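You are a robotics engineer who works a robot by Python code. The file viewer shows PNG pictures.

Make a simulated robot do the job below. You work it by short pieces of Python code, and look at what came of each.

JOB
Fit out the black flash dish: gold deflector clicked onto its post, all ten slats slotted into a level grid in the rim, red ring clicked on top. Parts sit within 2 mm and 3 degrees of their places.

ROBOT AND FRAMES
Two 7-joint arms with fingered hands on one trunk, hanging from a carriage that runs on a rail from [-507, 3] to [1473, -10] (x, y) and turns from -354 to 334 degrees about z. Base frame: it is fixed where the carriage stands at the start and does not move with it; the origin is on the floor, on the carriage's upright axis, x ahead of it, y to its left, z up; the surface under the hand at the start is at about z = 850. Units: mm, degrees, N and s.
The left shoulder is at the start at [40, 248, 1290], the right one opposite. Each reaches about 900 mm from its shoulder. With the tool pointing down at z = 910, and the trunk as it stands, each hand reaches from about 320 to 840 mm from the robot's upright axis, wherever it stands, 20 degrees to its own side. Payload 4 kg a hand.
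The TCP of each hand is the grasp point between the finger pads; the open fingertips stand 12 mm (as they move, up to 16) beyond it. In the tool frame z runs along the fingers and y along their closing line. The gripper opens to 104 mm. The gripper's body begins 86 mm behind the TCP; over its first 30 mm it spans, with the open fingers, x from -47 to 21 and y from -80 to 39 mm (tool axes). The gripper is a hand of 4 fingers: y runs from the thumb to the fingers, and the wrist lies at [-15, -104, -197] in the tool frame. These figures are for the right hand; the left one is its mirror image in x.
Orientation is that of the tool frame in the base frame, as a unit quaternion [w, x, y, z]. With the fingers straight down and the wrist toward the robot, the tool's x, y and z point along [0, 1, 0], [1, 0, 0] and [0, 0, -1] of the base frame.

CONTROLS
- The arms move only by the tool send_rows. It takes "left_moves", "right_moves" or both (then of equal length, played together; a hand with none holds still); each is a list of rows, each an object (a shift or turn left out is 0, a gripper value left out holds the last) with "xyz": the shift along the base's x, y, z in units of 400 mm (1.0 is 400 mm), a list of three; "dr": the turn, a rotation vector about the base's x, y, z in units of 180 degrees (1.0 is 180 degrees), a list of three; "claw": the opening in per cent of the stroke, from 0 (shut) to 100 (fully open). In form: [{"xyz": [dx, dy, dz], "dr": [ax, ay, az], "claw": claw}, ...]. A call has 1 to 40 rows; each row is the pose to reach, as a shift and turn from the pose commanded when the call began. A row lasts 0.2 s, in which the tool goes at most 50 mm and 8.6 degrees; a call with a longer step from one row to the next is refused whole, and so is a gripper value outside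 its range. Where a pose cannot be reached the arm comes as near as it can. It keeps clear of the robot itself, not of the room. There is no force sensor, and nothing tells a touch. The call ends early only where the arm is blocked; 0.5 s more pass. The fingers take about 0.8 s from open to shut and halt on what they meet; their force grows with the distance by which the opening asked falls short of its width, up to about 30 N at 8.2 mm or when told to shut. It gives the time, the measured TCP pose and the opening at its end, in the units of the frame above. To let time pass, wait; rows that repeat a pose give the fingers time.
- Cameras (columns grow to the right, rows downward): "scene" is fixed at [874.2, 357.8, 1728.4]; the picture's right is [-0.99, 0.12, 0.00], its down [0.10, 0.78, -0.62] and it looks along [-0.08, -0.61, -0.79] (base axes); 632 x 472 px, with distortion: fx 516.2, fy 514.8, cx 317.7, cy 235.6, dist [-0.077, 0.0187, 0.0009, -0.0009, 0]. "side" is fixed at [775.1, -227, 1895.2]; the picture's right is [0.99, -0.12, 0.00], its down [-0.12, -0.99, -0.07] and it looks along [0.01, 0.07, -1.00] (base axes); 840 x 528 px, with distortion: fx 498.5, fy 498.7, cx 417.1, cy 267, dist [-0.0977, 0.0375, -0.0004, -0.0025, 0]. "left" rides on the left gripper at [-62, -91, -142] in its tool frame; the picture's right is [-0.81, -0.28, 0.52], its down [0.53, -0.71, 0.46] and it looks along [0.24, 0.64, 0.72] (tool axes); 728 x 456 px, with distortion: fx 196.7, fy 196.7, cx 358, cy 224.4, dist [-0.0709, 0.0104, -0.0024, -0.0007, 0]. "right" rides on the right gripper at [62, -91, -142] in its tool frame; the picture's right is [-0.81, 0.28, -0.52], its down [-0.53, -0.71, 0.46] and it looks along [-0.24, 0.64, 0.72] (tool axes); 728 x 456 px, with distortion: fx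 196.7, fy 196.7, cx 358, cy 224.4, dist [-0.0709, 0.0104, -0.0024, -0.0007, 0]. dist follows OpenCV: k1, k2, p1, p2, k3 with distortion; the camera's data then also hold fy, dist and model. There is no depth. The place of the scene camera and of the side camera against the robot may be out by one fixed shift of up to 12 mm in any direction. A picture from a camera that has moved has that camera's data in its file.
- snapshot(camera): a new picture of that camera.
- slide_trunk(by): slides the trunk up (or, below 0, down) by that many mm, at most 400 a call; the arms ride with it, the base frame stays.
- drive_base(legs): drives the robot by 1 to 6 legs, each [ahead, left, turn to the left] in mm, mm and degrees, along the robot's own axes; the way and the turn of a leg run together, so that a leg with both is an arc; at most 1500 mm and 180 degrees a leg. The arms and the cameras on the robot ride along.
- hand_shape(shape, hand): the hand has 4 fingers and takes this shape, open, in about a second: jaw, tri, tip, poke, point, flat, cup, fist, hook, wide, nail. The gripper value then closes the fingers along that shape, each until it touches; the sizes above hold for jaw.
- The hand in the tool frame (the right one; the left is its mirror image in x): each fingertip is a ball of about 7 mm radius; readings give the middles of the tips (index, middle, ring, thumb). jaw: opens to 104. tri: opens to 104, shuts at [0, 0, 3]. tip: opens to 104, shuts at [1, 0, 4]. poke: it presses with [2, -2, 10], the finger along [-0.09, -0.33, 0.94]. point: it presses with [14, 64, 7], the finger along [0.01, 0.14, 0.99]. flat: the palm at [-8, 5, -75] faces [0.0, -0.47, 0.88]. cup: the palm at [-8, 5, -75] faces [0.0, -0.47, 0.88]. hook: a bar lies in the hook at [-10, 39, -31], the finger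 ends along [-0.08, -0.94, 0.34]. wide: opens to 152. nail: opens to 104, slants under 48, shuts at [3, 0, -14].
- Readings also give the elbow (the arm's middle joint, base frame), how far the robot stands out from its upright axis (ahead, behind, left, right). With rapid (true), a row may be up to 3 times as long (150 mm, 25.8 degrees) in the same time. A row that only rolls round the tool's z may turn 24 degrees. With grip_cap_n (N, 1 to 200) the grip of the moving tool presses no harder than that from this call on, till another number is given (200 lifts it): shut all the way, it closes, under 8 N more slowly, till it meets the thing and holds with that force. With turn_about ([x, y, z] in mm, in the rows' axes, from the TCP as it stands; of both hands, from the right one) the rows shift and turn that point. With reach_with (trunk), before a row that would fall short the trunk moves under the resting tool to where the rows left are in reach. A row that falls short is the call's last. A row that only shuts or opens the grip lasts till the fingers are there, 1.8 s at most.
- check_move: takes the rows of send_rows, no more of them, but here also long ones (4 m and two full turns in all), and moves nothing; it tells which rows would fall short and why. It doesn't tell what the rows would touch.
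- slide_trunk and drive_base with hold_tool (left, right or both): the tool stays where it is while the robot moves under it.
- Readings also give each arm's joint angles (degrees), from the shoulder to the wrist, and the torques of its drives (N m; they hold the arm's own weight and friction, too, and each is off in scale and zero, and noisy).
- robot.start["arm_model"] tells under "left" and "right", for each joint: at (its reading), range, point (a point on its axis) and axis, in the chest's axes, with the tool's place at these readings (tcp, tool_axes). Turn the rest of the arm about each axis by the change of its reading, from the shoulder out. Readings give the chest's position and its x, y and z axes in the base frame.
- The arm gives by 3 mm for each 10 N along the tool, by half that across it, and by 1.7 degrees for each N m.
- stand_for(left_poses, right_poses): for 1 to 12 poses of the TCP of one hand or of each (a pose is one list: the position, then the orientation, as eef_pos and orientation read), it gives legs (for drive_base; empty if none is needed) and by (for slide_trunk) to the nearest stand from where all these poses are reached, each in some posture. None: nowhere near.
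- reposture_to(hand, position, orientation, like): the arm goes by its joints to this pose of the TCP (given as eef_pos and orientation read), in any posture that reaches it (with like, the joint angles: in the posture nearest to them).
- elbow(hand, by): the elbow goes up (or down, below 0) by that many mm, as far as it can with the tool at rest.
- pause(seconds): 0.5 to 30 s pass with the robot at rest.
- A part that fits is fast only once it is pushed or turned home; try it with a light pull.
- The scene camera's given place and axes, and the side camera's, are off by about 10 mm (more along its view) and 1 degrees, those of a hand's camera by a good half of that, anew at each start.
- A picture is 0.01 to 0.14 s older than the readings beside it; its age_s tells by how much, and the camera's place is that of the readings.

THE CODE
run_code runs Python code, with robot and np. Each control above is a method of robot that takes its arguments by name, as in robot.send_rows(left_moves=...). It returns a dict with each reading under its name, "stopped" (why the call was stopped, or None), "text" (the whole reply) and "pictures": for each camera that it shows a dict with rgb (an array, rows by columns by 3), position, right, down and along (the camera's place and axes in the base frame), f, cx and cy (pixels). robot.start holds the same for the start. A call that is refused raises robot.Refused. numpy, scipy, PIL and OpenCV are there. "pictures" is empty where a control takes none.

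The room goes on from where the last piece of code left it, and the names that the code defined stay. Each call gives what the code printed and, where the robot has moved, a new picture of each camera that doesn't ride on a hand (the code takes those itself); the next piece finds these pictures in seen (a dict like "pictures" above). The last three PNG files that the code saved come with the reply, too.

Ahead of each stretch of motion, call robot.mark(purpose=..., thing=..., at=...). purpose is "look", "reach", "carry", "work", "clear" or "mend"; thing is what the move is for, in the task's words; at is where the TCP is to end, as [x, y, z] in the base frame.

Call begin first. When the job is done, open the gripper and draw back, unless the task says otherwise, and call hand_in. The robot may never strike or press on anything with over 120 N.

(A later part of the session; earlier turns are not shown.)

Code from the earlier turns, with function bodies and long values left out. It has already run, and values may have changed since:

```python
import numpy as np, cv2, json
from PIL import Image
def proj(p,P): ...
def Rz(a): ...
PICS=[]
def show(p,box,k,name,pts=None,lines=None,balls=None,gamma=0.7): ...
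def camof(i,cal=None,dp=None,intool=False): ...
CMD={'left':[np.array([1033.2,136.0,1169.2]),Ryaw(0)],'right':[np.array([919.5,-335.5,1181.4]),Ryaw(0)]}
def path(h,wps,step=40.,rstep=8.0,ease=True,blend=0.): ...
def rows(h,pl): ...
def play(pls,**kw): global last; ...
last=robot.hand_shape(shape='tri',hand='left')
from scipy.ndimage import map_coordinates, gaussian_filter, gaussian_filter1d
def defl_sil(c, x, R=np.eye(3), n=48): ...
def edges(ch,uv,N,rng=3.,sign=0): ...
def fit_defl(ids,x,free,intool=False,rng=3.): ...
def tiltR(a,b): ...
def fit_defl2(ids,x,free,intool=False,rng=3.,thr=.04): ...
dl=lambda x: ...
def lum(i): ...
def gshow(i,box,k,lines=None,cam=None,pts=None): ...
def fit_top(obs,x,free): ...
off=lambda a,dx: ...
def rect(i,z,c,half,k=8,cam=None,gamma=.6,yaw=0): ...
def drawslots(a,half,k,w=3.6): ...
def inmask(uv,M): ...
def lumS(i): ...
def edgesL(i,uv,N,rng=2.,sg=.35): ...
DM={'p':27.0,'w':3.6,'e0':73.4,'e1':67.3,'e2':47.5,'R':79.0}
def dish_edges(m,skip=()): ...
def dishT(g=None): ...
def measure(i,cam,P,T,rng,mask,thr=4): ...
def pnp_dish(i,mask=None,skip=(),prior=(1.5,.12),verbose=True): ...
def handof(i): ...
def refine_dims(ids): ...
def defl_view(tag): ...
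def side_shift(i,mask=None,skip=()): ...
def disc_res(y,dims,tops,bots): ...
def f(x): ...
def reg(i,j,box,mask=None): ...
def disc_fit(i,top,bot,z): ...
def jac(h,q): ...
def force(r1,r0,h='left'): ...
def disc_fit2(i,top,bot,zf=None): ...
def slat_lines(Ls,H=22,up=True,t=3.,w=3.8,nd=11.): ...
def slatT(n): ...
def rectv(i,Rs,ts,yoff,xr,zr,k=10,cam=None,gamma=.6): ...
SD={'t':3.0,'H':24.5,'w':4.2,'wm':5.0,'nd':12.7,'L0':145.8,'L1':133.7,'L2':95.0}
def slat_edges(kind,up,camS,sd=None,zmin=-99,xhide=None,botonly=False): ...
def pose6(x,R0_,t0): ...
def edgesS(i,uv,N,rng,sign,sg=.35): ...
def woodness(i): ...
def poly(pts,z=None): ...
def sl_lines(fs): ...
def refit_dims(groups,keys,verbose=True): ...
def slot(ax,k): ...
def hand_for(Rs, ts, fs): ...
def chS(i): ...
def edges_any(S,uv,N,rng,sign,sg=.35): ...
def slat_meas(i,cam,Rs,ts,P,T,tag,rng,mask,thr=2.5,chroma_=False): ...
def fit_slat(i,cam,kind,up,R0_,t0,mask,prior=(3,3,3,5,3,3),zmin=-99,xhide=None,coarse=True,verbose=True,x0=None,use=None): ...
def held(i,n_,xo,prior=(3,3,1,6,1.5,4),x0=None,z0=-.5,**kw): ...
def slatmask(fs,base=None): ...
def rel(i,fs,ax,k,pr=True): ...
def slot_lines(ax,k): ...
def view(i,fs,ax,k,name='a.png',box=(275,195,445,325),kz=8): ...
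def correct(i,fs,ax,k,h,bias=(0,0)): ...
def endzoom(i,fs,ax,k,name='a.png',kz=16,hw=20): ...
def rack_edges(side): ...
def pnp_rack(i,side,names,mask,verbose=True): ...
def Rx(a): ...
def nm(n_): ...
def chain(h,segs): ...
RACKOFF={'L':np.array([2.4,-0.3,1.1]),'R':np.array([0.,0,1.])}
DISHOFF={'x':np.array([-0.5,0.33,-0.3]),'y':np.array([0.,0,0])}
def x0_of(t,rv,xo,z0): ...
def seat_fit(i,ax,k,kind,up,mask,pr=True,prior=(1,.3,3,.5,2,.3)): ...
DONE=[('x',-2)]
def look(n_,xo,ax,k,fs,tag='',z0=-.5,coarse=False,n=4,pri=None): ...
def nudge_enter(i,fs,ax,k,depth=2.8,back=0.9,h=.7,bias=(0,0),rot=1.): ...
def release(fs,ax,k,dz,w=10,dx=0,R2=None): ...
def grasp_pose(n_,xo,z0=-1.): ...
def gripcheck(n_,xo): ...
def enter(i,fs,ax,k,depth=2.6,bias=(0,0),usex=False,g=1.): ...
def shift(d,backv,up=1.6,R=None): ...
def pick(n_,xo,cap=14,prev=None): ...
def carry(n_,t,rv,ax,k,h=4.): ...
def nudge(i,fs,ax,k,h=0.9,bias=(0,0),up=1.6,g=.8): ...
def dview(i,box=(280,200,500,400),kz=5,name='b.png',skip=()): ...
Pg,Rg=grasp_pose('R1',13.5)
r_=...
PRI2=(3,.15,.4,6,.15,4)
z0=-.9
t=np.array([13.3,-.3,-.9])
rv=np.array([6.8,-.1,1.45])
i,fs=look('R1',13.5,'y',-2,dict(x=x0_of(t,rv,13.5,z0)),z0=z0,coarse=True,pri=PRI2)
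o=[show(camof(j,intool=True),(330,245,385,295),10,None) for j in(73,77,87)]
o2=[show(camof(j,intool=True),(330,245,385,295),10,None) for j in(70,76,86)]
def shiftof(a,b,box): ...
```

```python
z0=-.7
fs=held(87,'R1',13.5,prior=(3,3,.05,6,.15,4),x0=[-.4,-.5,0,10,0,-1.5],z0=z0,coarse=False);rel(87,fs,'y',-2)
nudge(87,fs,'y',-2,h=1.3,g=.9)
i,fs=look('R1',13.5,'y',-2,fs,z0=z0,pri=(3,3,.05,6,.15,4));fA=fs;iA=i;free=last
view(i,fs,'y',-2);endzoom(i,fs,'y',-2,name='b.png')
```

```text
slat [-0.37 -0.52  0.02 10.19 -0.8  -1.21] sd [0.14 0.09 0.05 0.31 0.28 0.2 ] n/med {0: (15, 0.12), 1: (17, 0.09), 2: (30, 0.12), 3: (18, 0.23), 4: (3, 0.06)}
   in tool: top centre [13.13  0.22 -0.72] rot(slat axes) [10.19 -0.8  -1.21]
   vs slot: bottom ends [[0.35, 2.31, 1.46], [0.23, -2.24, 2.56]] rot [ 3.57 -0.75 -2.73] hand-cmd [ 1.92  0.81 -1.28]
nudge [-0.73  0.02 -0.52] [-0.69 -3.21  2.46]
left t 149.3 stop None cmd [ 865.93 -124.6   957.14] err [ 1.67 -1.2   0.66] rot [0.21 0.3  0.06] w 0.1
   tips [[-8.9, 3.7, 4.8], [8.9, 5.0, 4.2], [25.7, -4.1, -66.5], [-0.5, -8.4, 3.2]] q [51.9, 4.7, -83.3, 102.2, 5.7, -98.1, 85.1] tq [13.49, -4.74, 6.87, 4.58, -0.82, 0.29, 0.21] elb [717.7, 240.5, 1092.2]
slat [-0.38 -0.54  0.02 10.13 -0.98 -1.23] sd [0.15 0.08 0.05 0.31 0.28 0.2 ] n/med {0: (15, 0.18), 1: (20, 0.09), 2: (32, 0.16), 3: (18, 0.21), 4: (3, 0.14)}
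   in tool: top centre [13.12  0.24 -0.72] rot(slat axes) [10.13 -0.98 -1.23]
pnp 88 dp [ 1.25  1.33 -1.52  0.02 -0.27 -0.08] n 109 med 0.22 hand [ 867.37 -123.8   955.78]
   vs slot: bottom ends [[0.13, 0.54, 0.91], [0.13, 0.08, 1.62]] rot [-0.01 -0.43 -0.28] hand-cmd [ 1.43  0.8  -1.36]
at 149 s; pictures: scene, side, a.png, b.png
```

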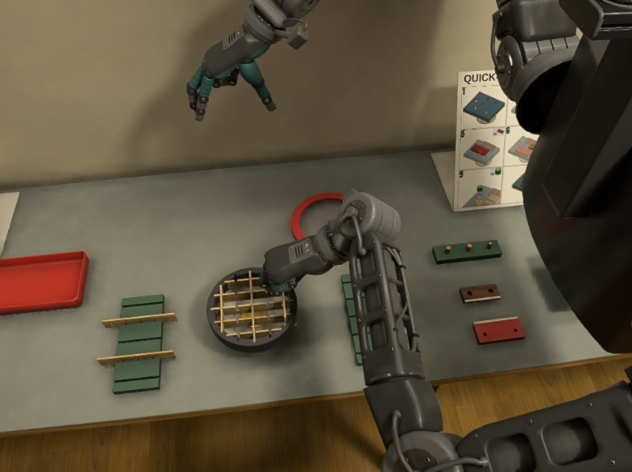

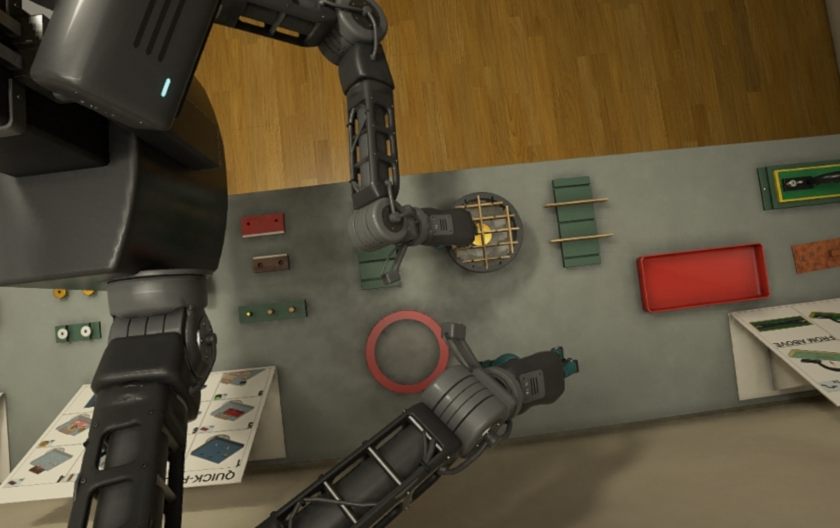

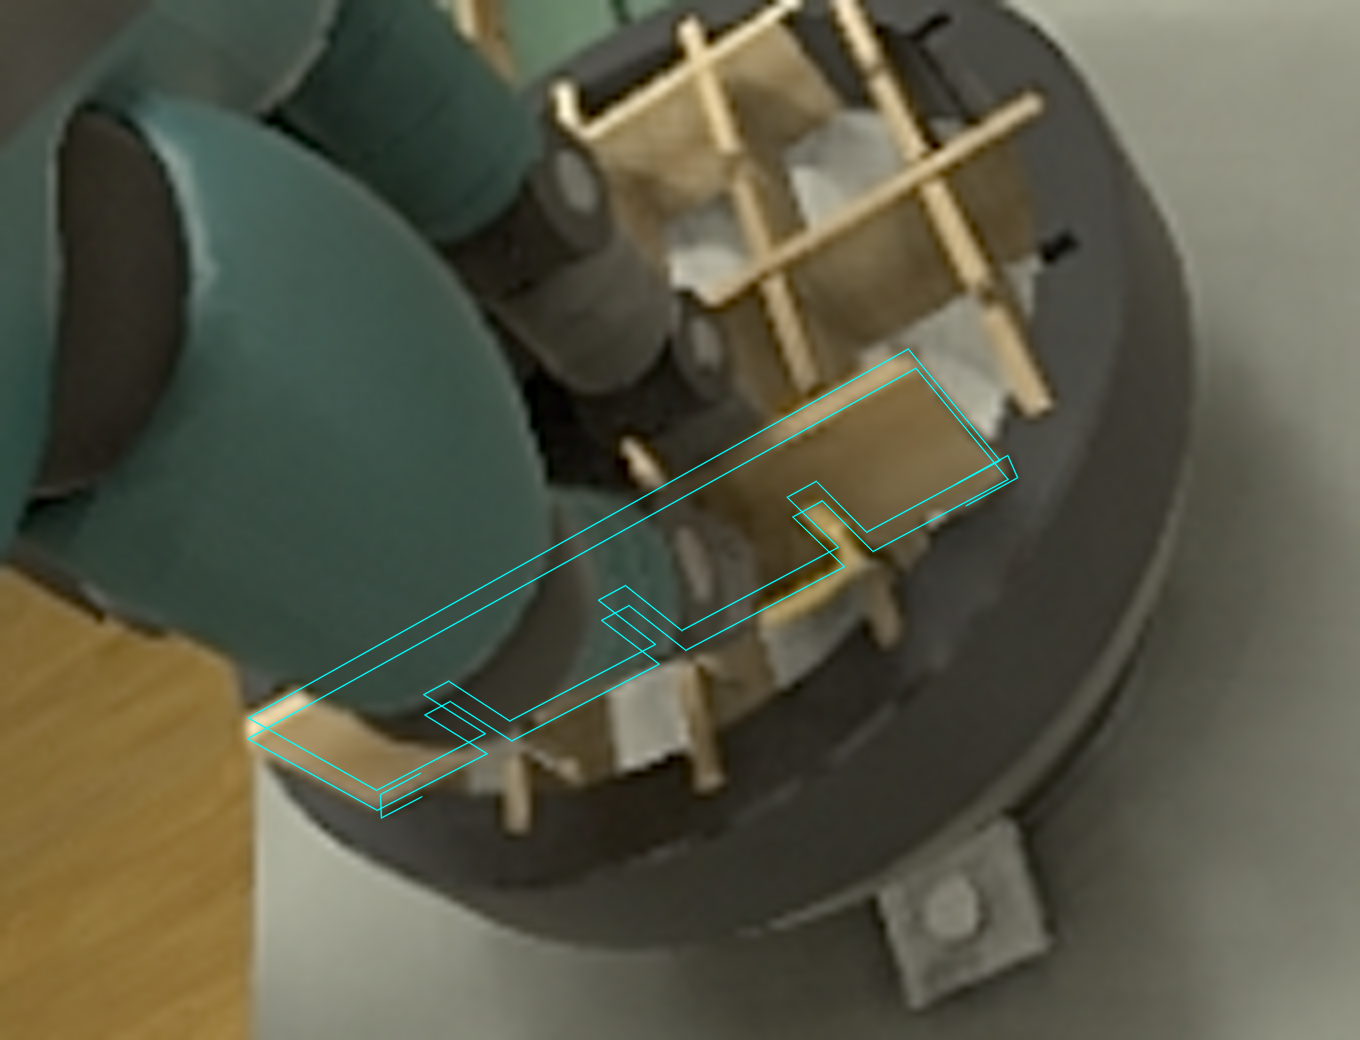

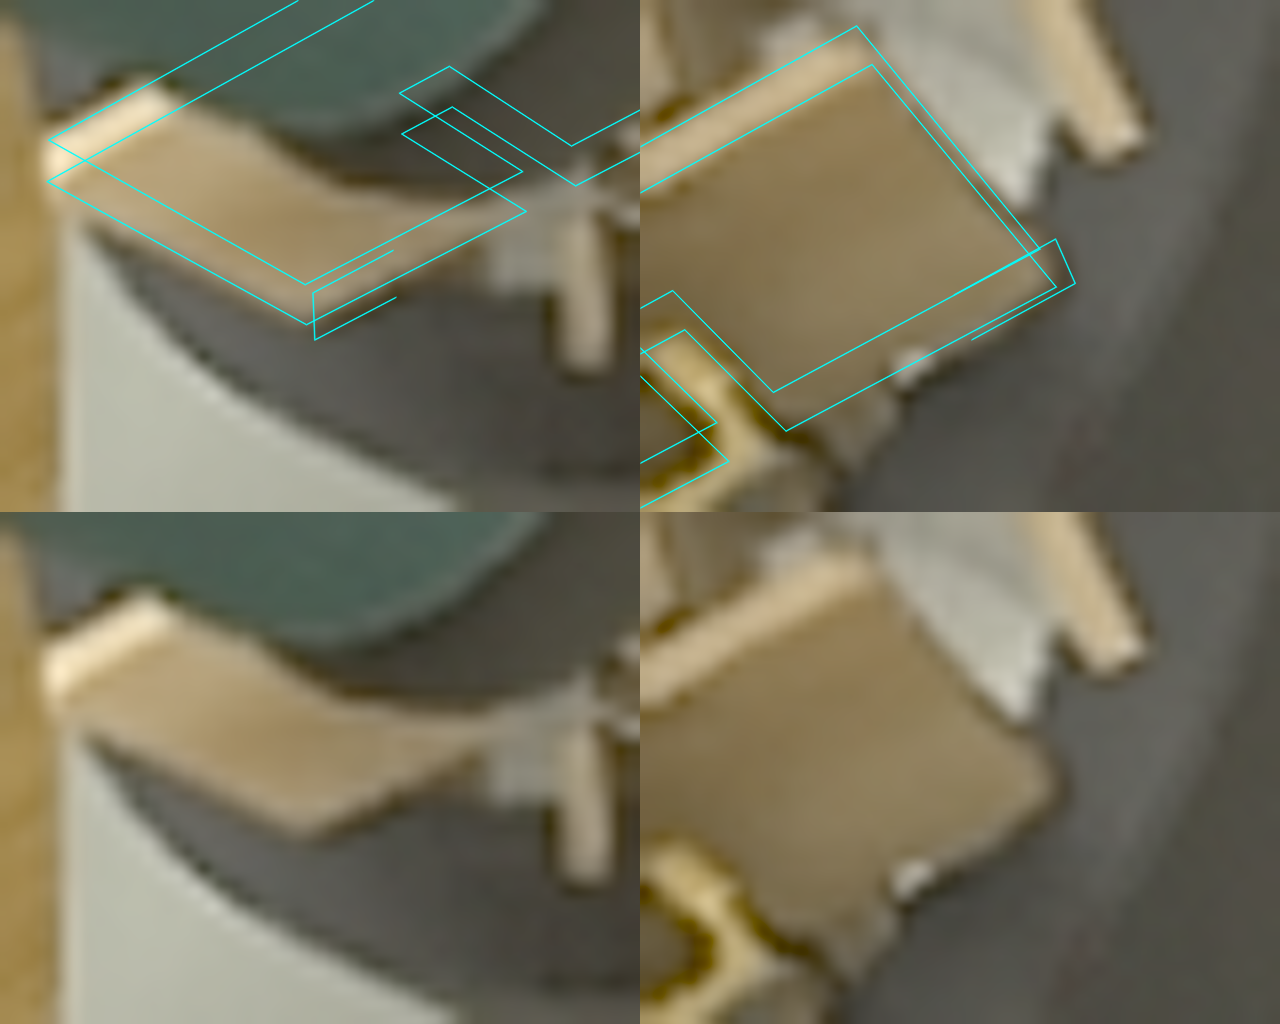

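```python
enter(i,fs,'y',-2,g=1.4,bias=(0,0.08),depth=2.2)
i,fs=look('R1',13.5,'y',-2,fs,z0=z0,pri=(3,3,.1,6,5,4))
def cmpv(j0,j1,f0,box=(290,225,420,320),kz=7):
    a=[show(camof(j,intool=True),box,kz,None,lines=sl_lines(f0)) for j in(j0,j1)];Image.fromarray(np.hstack(a)).save('b.png')
cmpv(iA,i,fA);endzoom(i,fs,'y',-2)
```

```text
enter shift [ 0.32 -0.    0.  ] yaw 0.3901255429305355
left t 150.5 stop None cmd [ 866.25 -124.61  953.67] err [ 0.15 -0.79 -1.17] rot [ 0.18  0.3  -0.  ] w 0.1
   tips [[-8.9, 3.7, 4.8], [8.9, 5.0, 4.2], [25.7, -4.1, -66.5], [-0.5, -8.4, 3.2]] q [51.6, 4.6, -83.4, 101.8, 5.3, -98.1, 85.5] tq [13.17, -4.87, 6.56, 4.15, -0.72, 0.3, 0.2] elb [716.2, 239.7, 1088.4]
force [ 0.25 -0.24 -1.07]
slat [-0.46 -0.64  0.01  9.06 -1.75 -1.28] sd [0.13 0.1  0.1  0.31 0.3  0.2 ] n/med {0: (14, 0.18), 1: (22, 0.13), 2: (27, 0.17), 3: (18, 0.13), 4: (3, 0.31)}
   in tool: top centre [13.04  0.34 -0.71] rot(slat axes) [ 9.06 -1.75 -1.28]
pnp 89 dp [ 0.83  0.55 -0.97 -0.1  -0.21 -0.1 ] n 115 med 0.22 hand [ 867.28 -123.54  952.83]
   vs slot: bottom ends [[0.56, -0.26, -2.52], [0.55, 0.2, -0.9]] rot [-1.07 -0.99  0.26] hand-cmd [ 1.03  1.07 -0.84]
at 150 s; pictures: scene, side, b.png, a.png
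```

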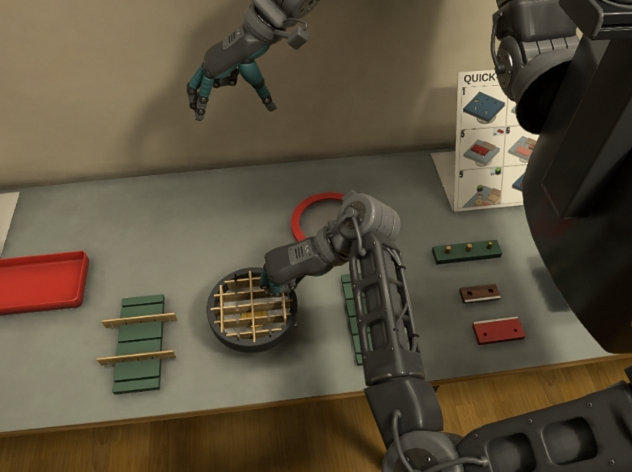

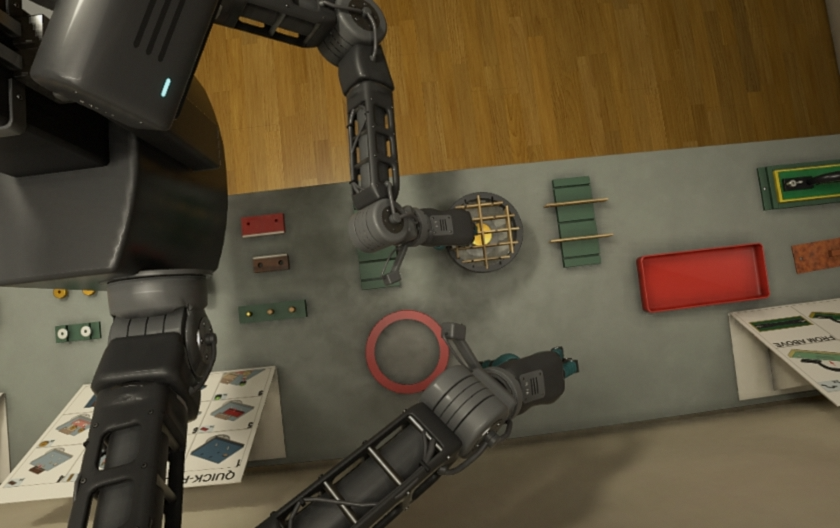

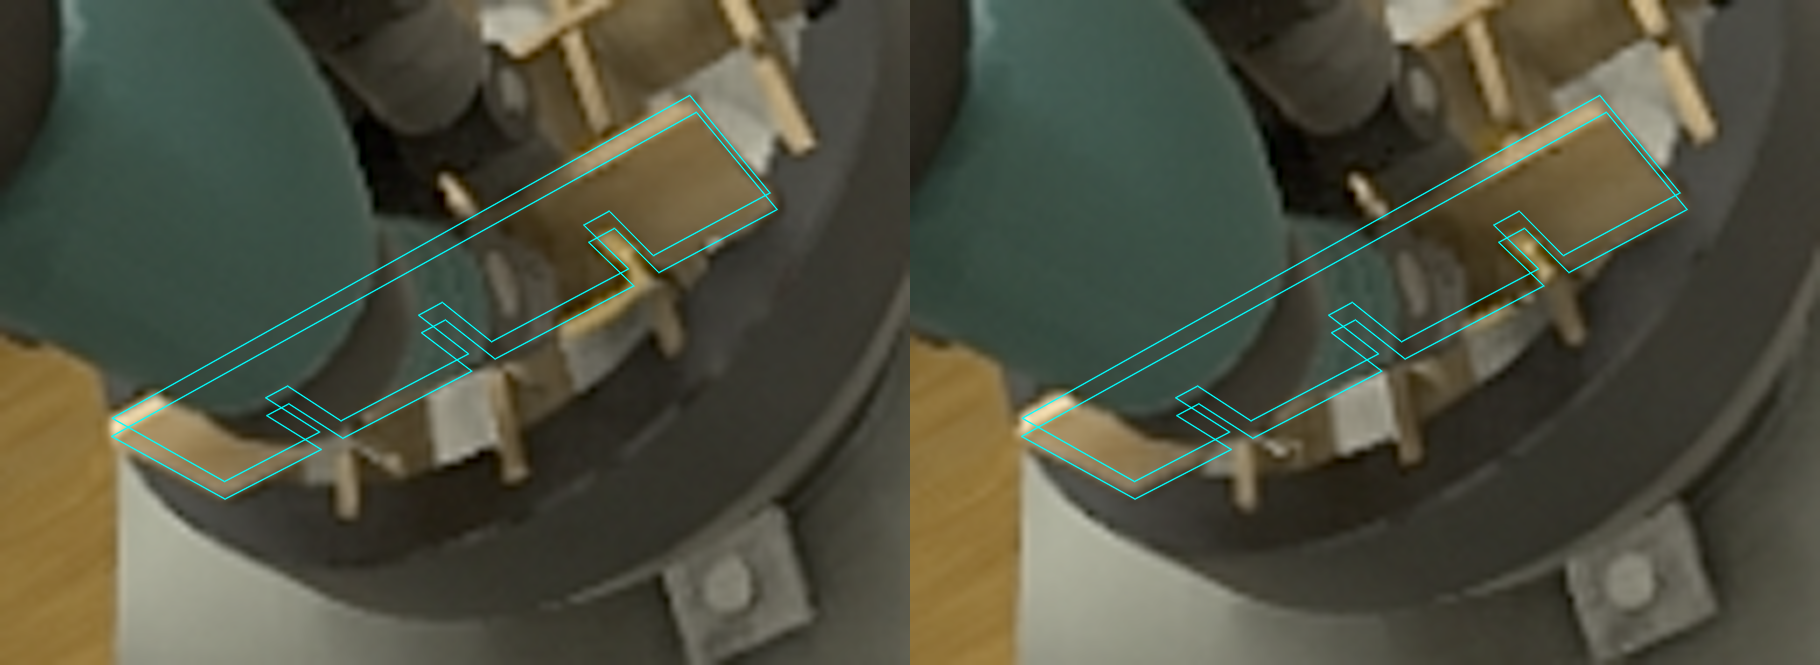

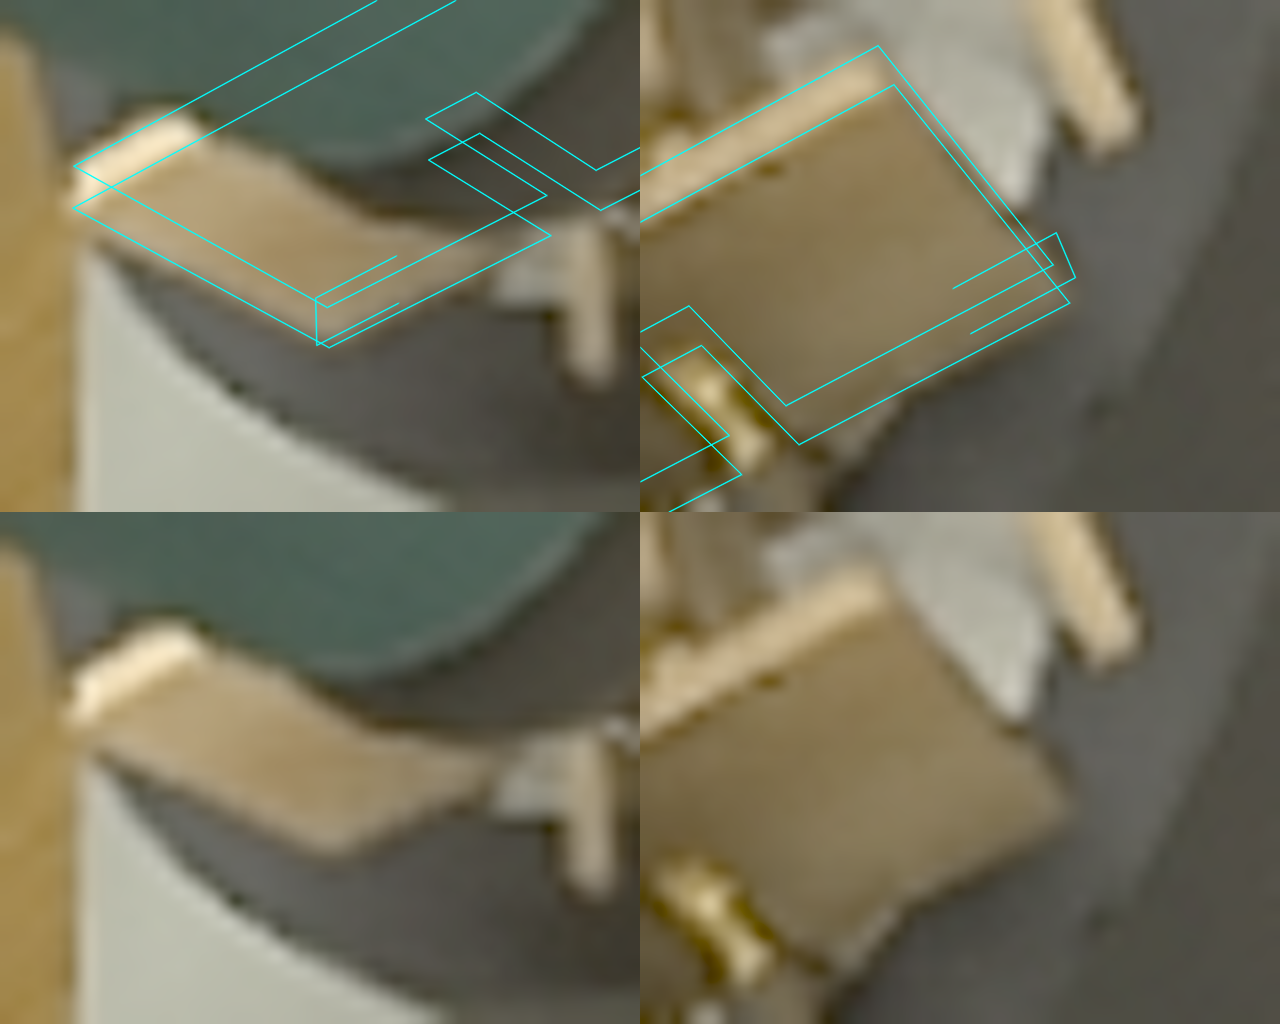

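```python
def gridlines():
    L=[]
    for ax,k in DONE:
        Rs,ts=slot(ax,k);h_=SD['L%d'%abs(k)]/2;L.append(np.array([[-h_,-1.5,0],[h_,-1.5,0],[h_,1.5,0],[-h_,1.5,0],[-h_,-1.5,0]])@Rs.T+ts)
    return L
def dview(i,box=(280,200,500,400),kz=5,name='b.png'):
    Rd,td=dishT();ok=PICS[i]['dishm'][2]
    P,T,tag=dish_edges(DM,PICS[i]['dishm'][3]);P=P@Rd.T+td;T=T@Rd.T
    dense=lambda L:np.vstack([np.linspace(a,b,12) for a,b in zip(L[:-1],L[1:])])
    show(camof(i),box,kz,name,lines=[np.array([p-t_*.5,p+t_*.5]) for p,t_ in zip(P[ok],T[ok])]+[dense(l) for l in gridlines()],gamma=.5)
dview(89,(295,175,450,335),9)
```

```text
at 150 s; pictures: b.png
```

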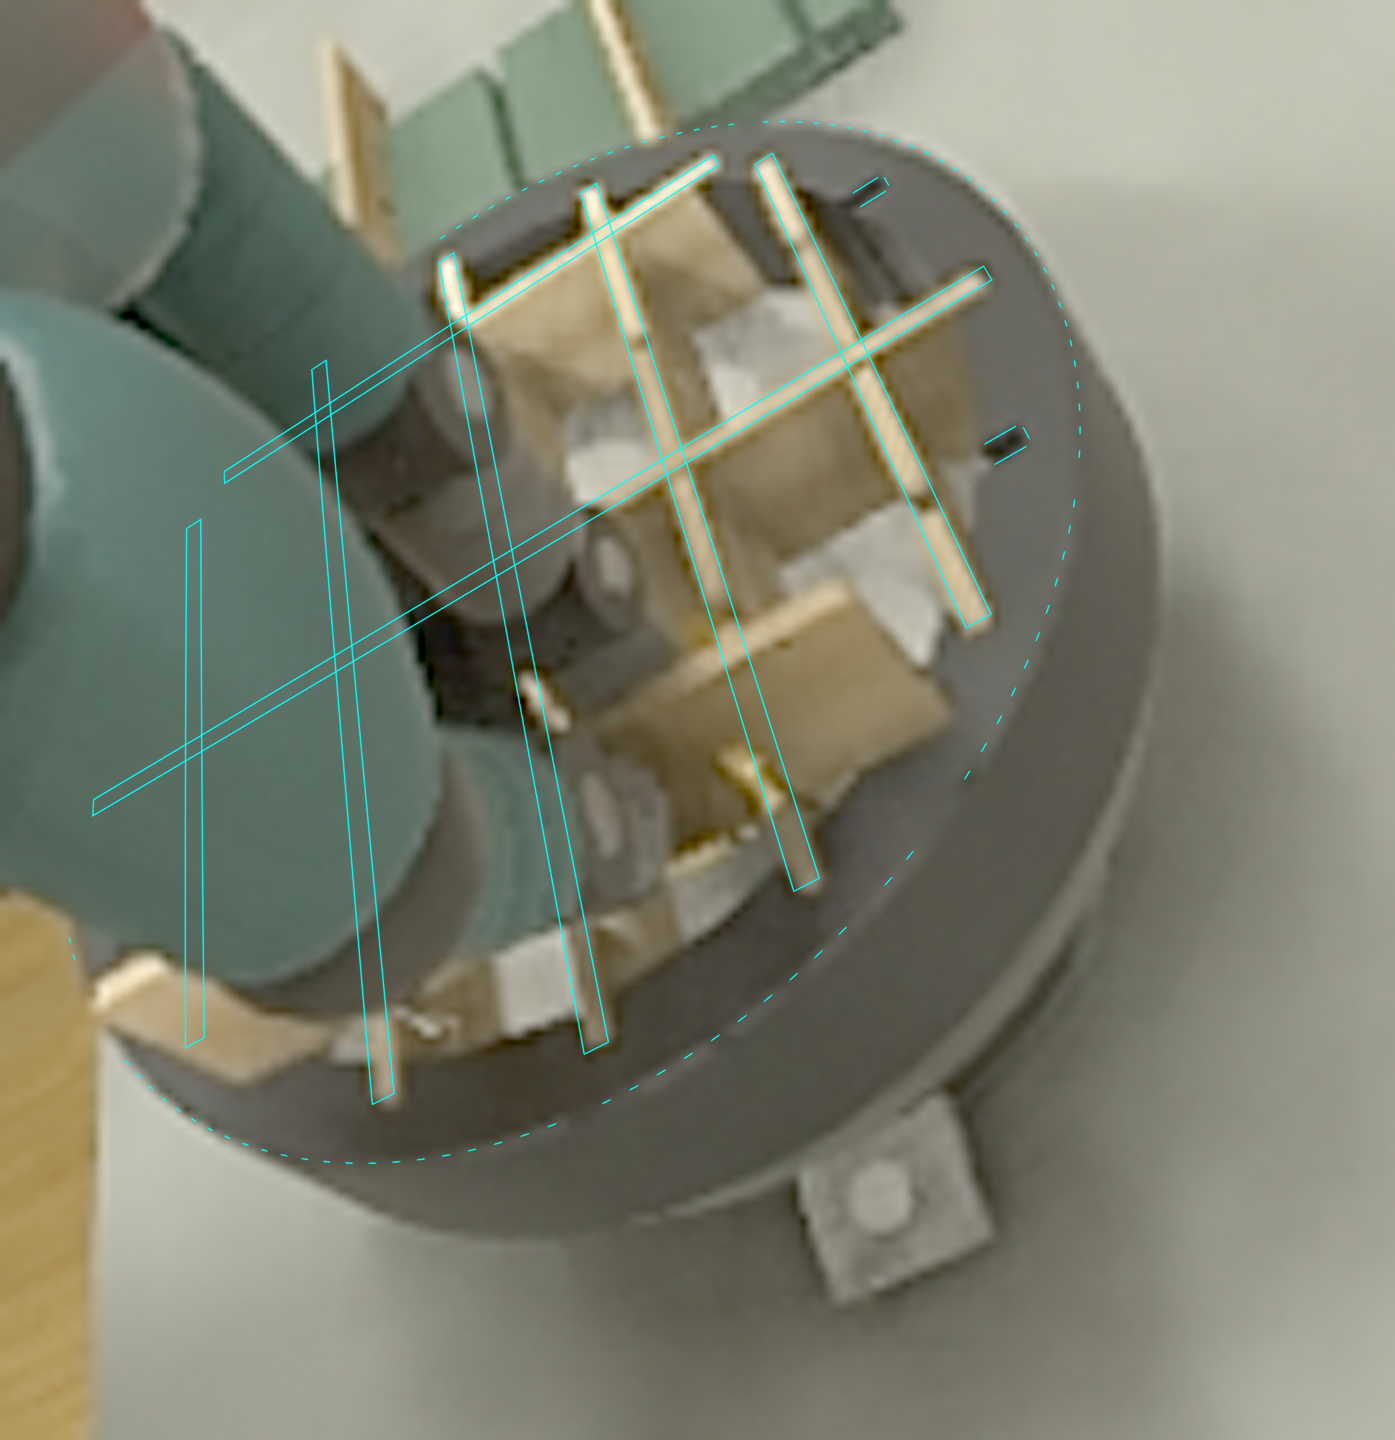

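```python
def flat(j,x0,x1,y0,y1,s=12,z=930.6,gam=.5):
    xs=np.arange(x0,x1,1/s);ys=np.arange(y1,y0,-1/s);X,Y=np.meshgrid(xs,ys);uv=proj(camof(j),np.c_[X.ravel(),Y.ravel(),np.full(X.size,z)]).reshape(*X.shape,2).astype(np.float32)
    a=cv2.remap(np.asarray(PICS[j]['rgb'] if 'rgb' in PICS[j] else camof(j)['rgb']).astype(np.float32),uv[...,0],uv[...,1],cv2.INTER_CUBIC);a=(np.clip(a/255,0,1)**gam*255).astype(np.uint8).copy()
    f=lambda L:np.c_[(L[:,0]-x0)*s,(y1-L[:,1])*s]
    for L in gridlines()+slot_lines('y',-2)+slot_lines('y',-1): cv2.polylines(a,[(f(np.array(L))*16).round().astype(np.int32)],False,(0,255,255),1,cv2.LINE_AA,4)
    return a
Image.fromarray(np.hstack([flat(j,840,900,-185,-40,s=9) for j in(85,88,89)])).save('a.png')
```

```text
at 150 s; pictures: a.png
```

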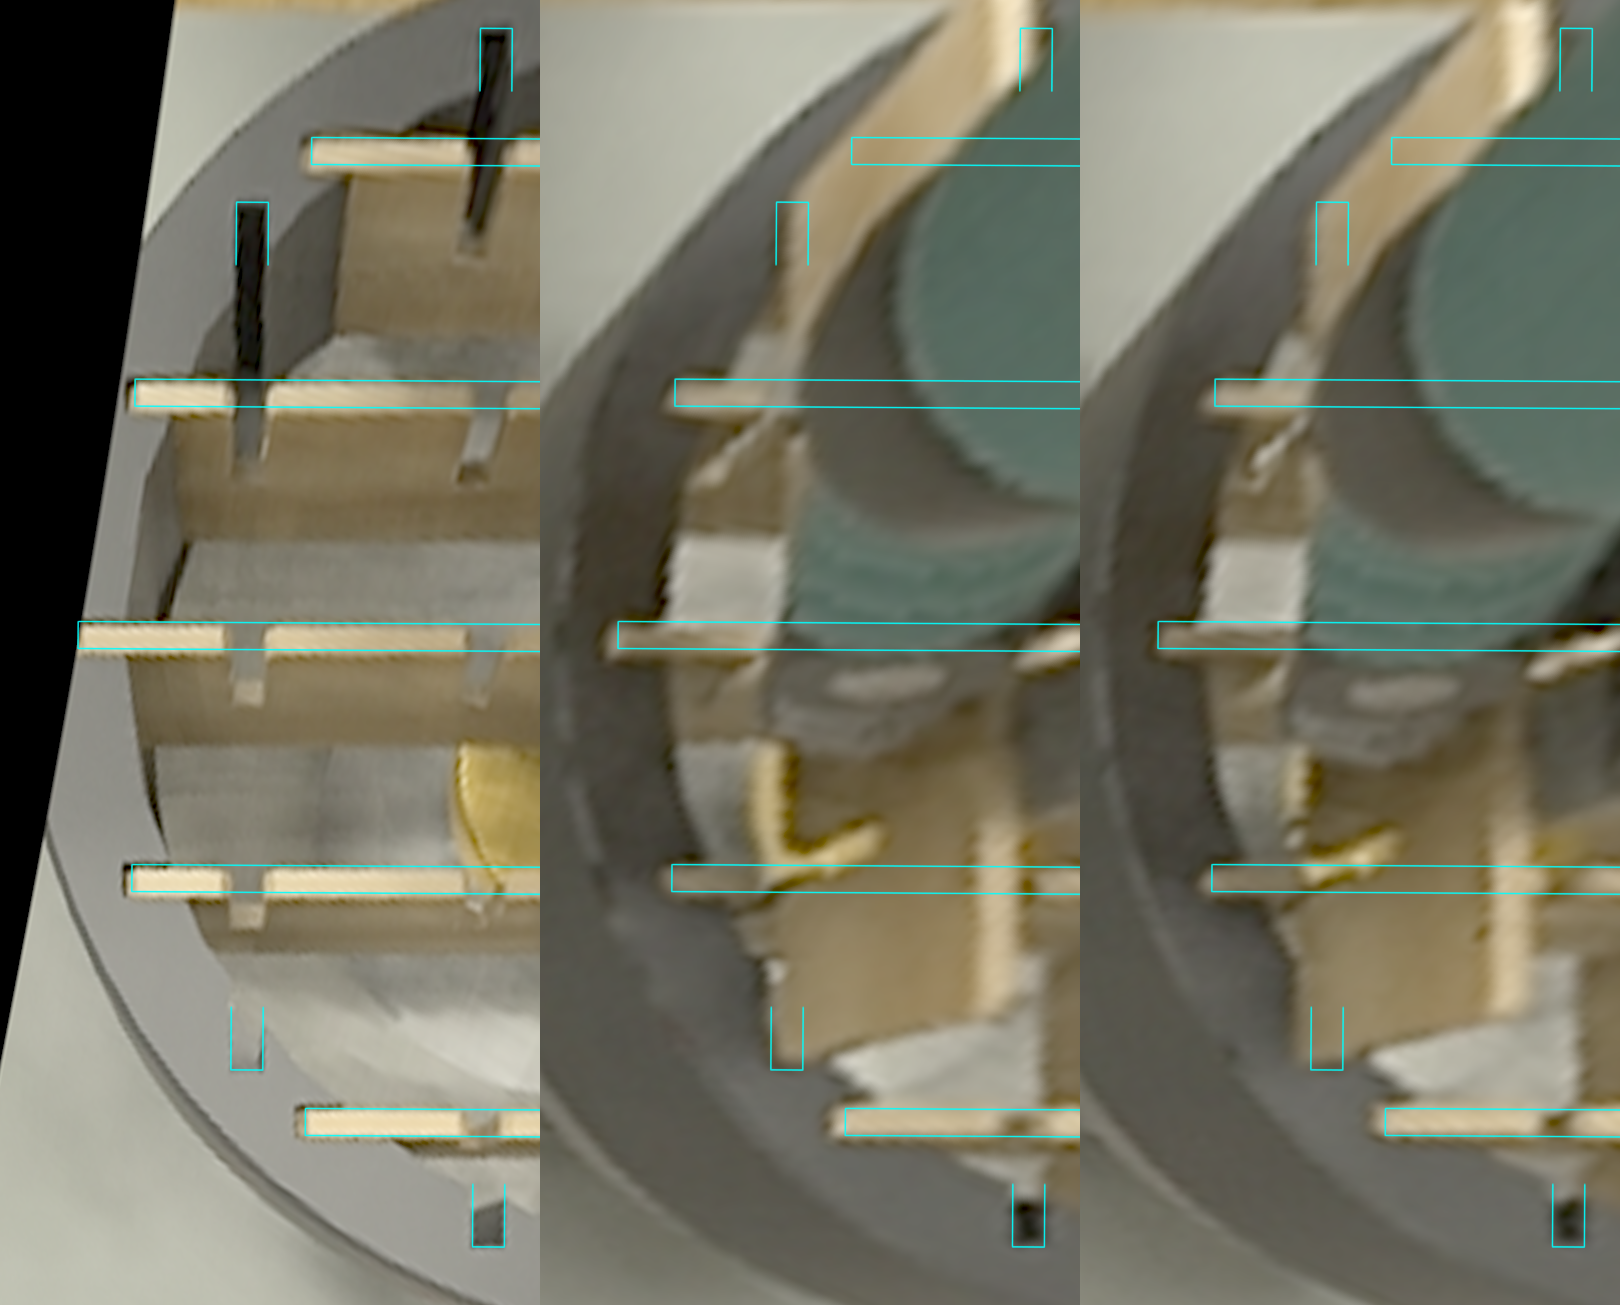

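```python
P,R=CMD['left'];P1=P+[0.95,-.25,0];R1=Rz(.45)@R
play({'left':[(P+[.2,0,1.7],Rz(.2)@R,None),(P1+[0,0,1.6],R1,None),(P1+[0,0,.8],R1,None),(P1+[0,0,-.3],R1,None),(P1+[0,0,-1.2],R1,None)]});print(force(last,free))
z0=-2.2
i,fs=look('R1',13.5,'y',-2,fs,z0=z0,pri=(3,3,.1,6,5,4))
cmpv(iA,i,fA);Image.fromarray(np.hstack([flat(j,840,900,-185,-40,s=9) for j in(89,i)])).save('a.png')
```

```text
left t 151.8 stop None cmd [ 867.2  -124.86  952.47] err [ 0.1   0.46 -1.47] rot [0.29 0.31 0.21] w 0.1
   tips [[-8.9, 3.7, 4.8], [8.9, 5.0, 4.2], [25.7, -4.1, -66.5], [-0.5, -8.4, 3.2]] q [51.4, 4.4, -83.4, 101.2, 5.0, -98.1, 85.7] tq [13.48, -4.97, 6.83, 4.71, -0.83, 0.28, 0.21] elb [716.7, 240.0, 1089.5]
[-0.29  0.03  0.33]
slat [-0.57  0.46 -0.01  6.86 -0.82 -1.18] sd [0.13 0.1  0.1  0.47 0.32 0.2 ] n/med {0: (16, 0.04), 1: (21, 0.07), 2: (24, 0.64), 3: (18, 0.07), 4: (3, 0.68)}
   in tool: top centre [12.93 -0.76 -2.19] rot(slat axes) [ 6.86 -0.82 -1.18]
pnp 90 dp [ 1.91  1.56  0.02 -0.26 -0.17 -0.36] n 119 med 0.28 hand [ 868.61 -122.83  950.72]
   vs slot: bottom ends [[0.72, -1.32, -2.52], [0.71, -0.38, -2.61]] rot [-3.12  0.04  0.57] hand-cmd [ 1.41  2.03 -1.76]
at 152 s; pictures: scene, side, b.png, a.png
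```

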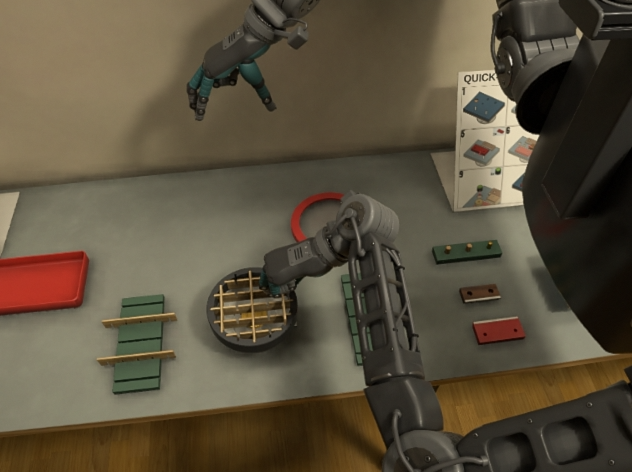

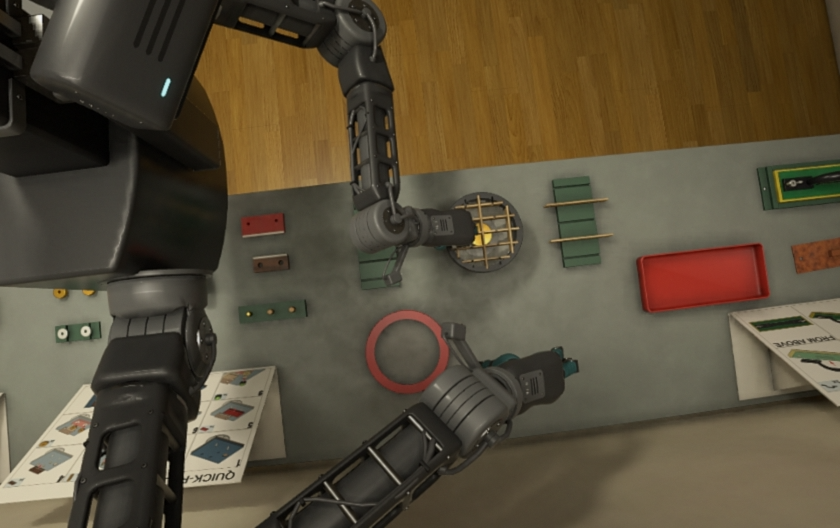

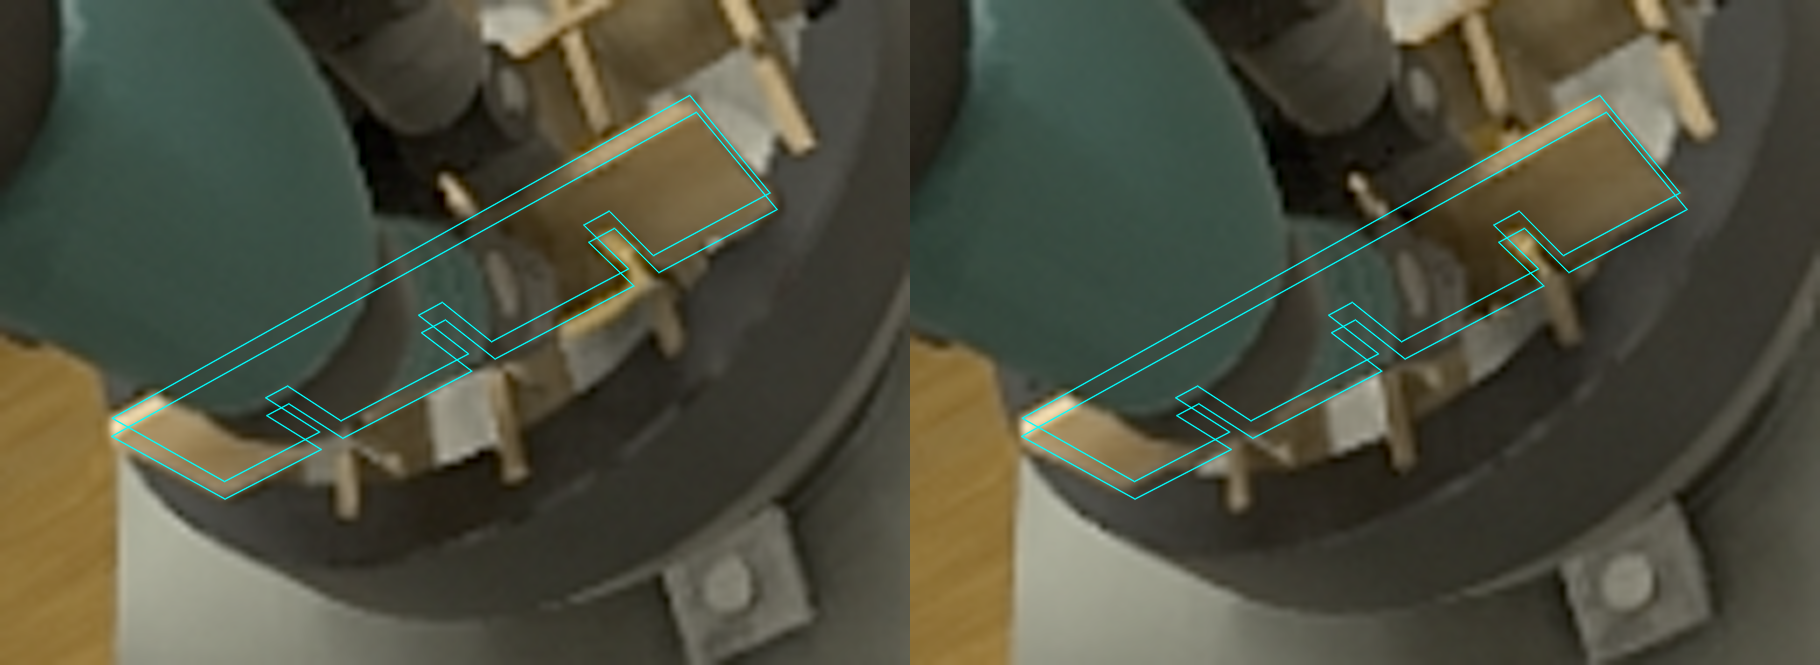

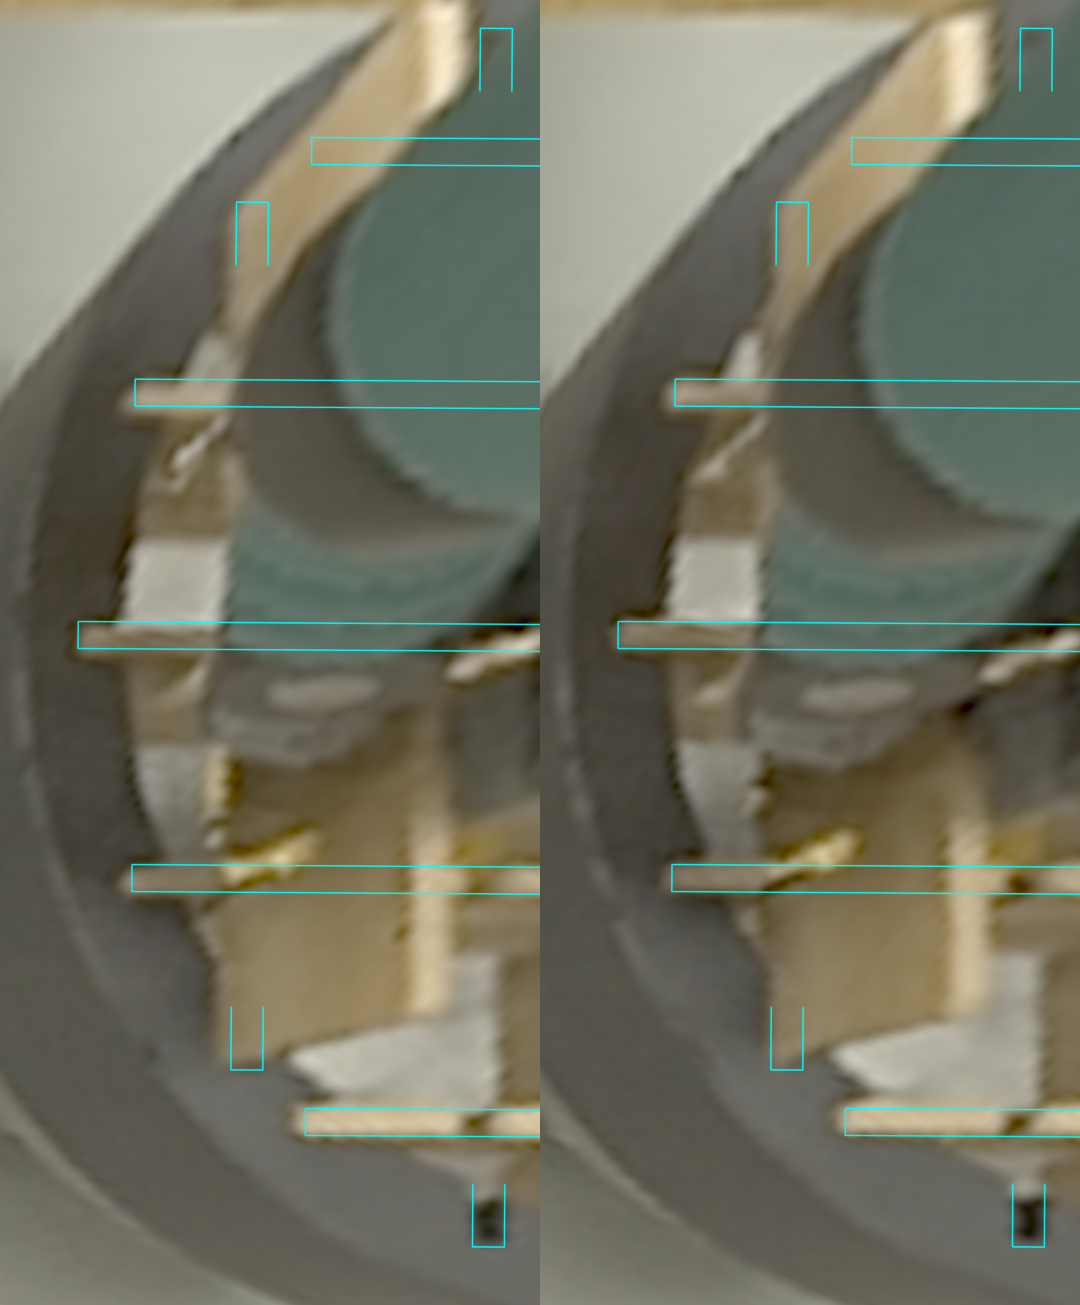

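```python
P,R=CMD['left']
play({'left':[(P+[0,0,-1.5],R,None),(P+[0,0,-4],R,None)]});print(force(last,free))
i,fs=look('R1',13.5,'y',-2,fs,z0=z0,pri=(3,3,.1,6,5,4))
cmpv(iA,i,fA)
```

```text
left t 152.5 stop None cmd [ 867.2  -124.86  948.47] err [-0.1  -1.54 -1.77] rot [0.29 0.31 0.21] w 0.1
   tips [[-8.9, 3.7, 4.8], [8.9, 5.0, 4.2], [25.7, -4.1, -66.5], [-0.5, -8.4, 3.2]] q [51.2, 4.4, -83.6, 100.9, 4.8, -97.7, 85.9] tq [13.61, -4.94, 6.84, 4.88, -0.87, 0.18, 0.23] elb [715.7, 241.6, 1087.3]
[-0.6   0.45  0.92]
slat [-0.42  0.38 -0.04 -0.02 -2.58 -0.41] sd [0.16 0.1  0.11 0.33 0.46 0.26] n/med {0: (16, 0.12), 1: (23, 0.2), 2: (18, 0.22), 3: (18, 0.22), 4: (3, 1.05)}
   in tool: top centre [13.08 -0.68 -2.16] rot(slat axes) [-0.02 -2.58 -0.41]
pnp 91 dp [ 2.06  1.7  -0.32 -0.05  0.08 -0.55] n 111 med 0.24 hand [ 869.45 -122.96  947.48]
   vs slot: bottom ends [[1.66, -5.83, -6.94], [1.58, -3.36, -3.92]] rot [-9.72 -1.95  1.34] hand-cmd [ 2.24  1.89 -0.99]
at 153 s; pictures: scene, side, b.png
```

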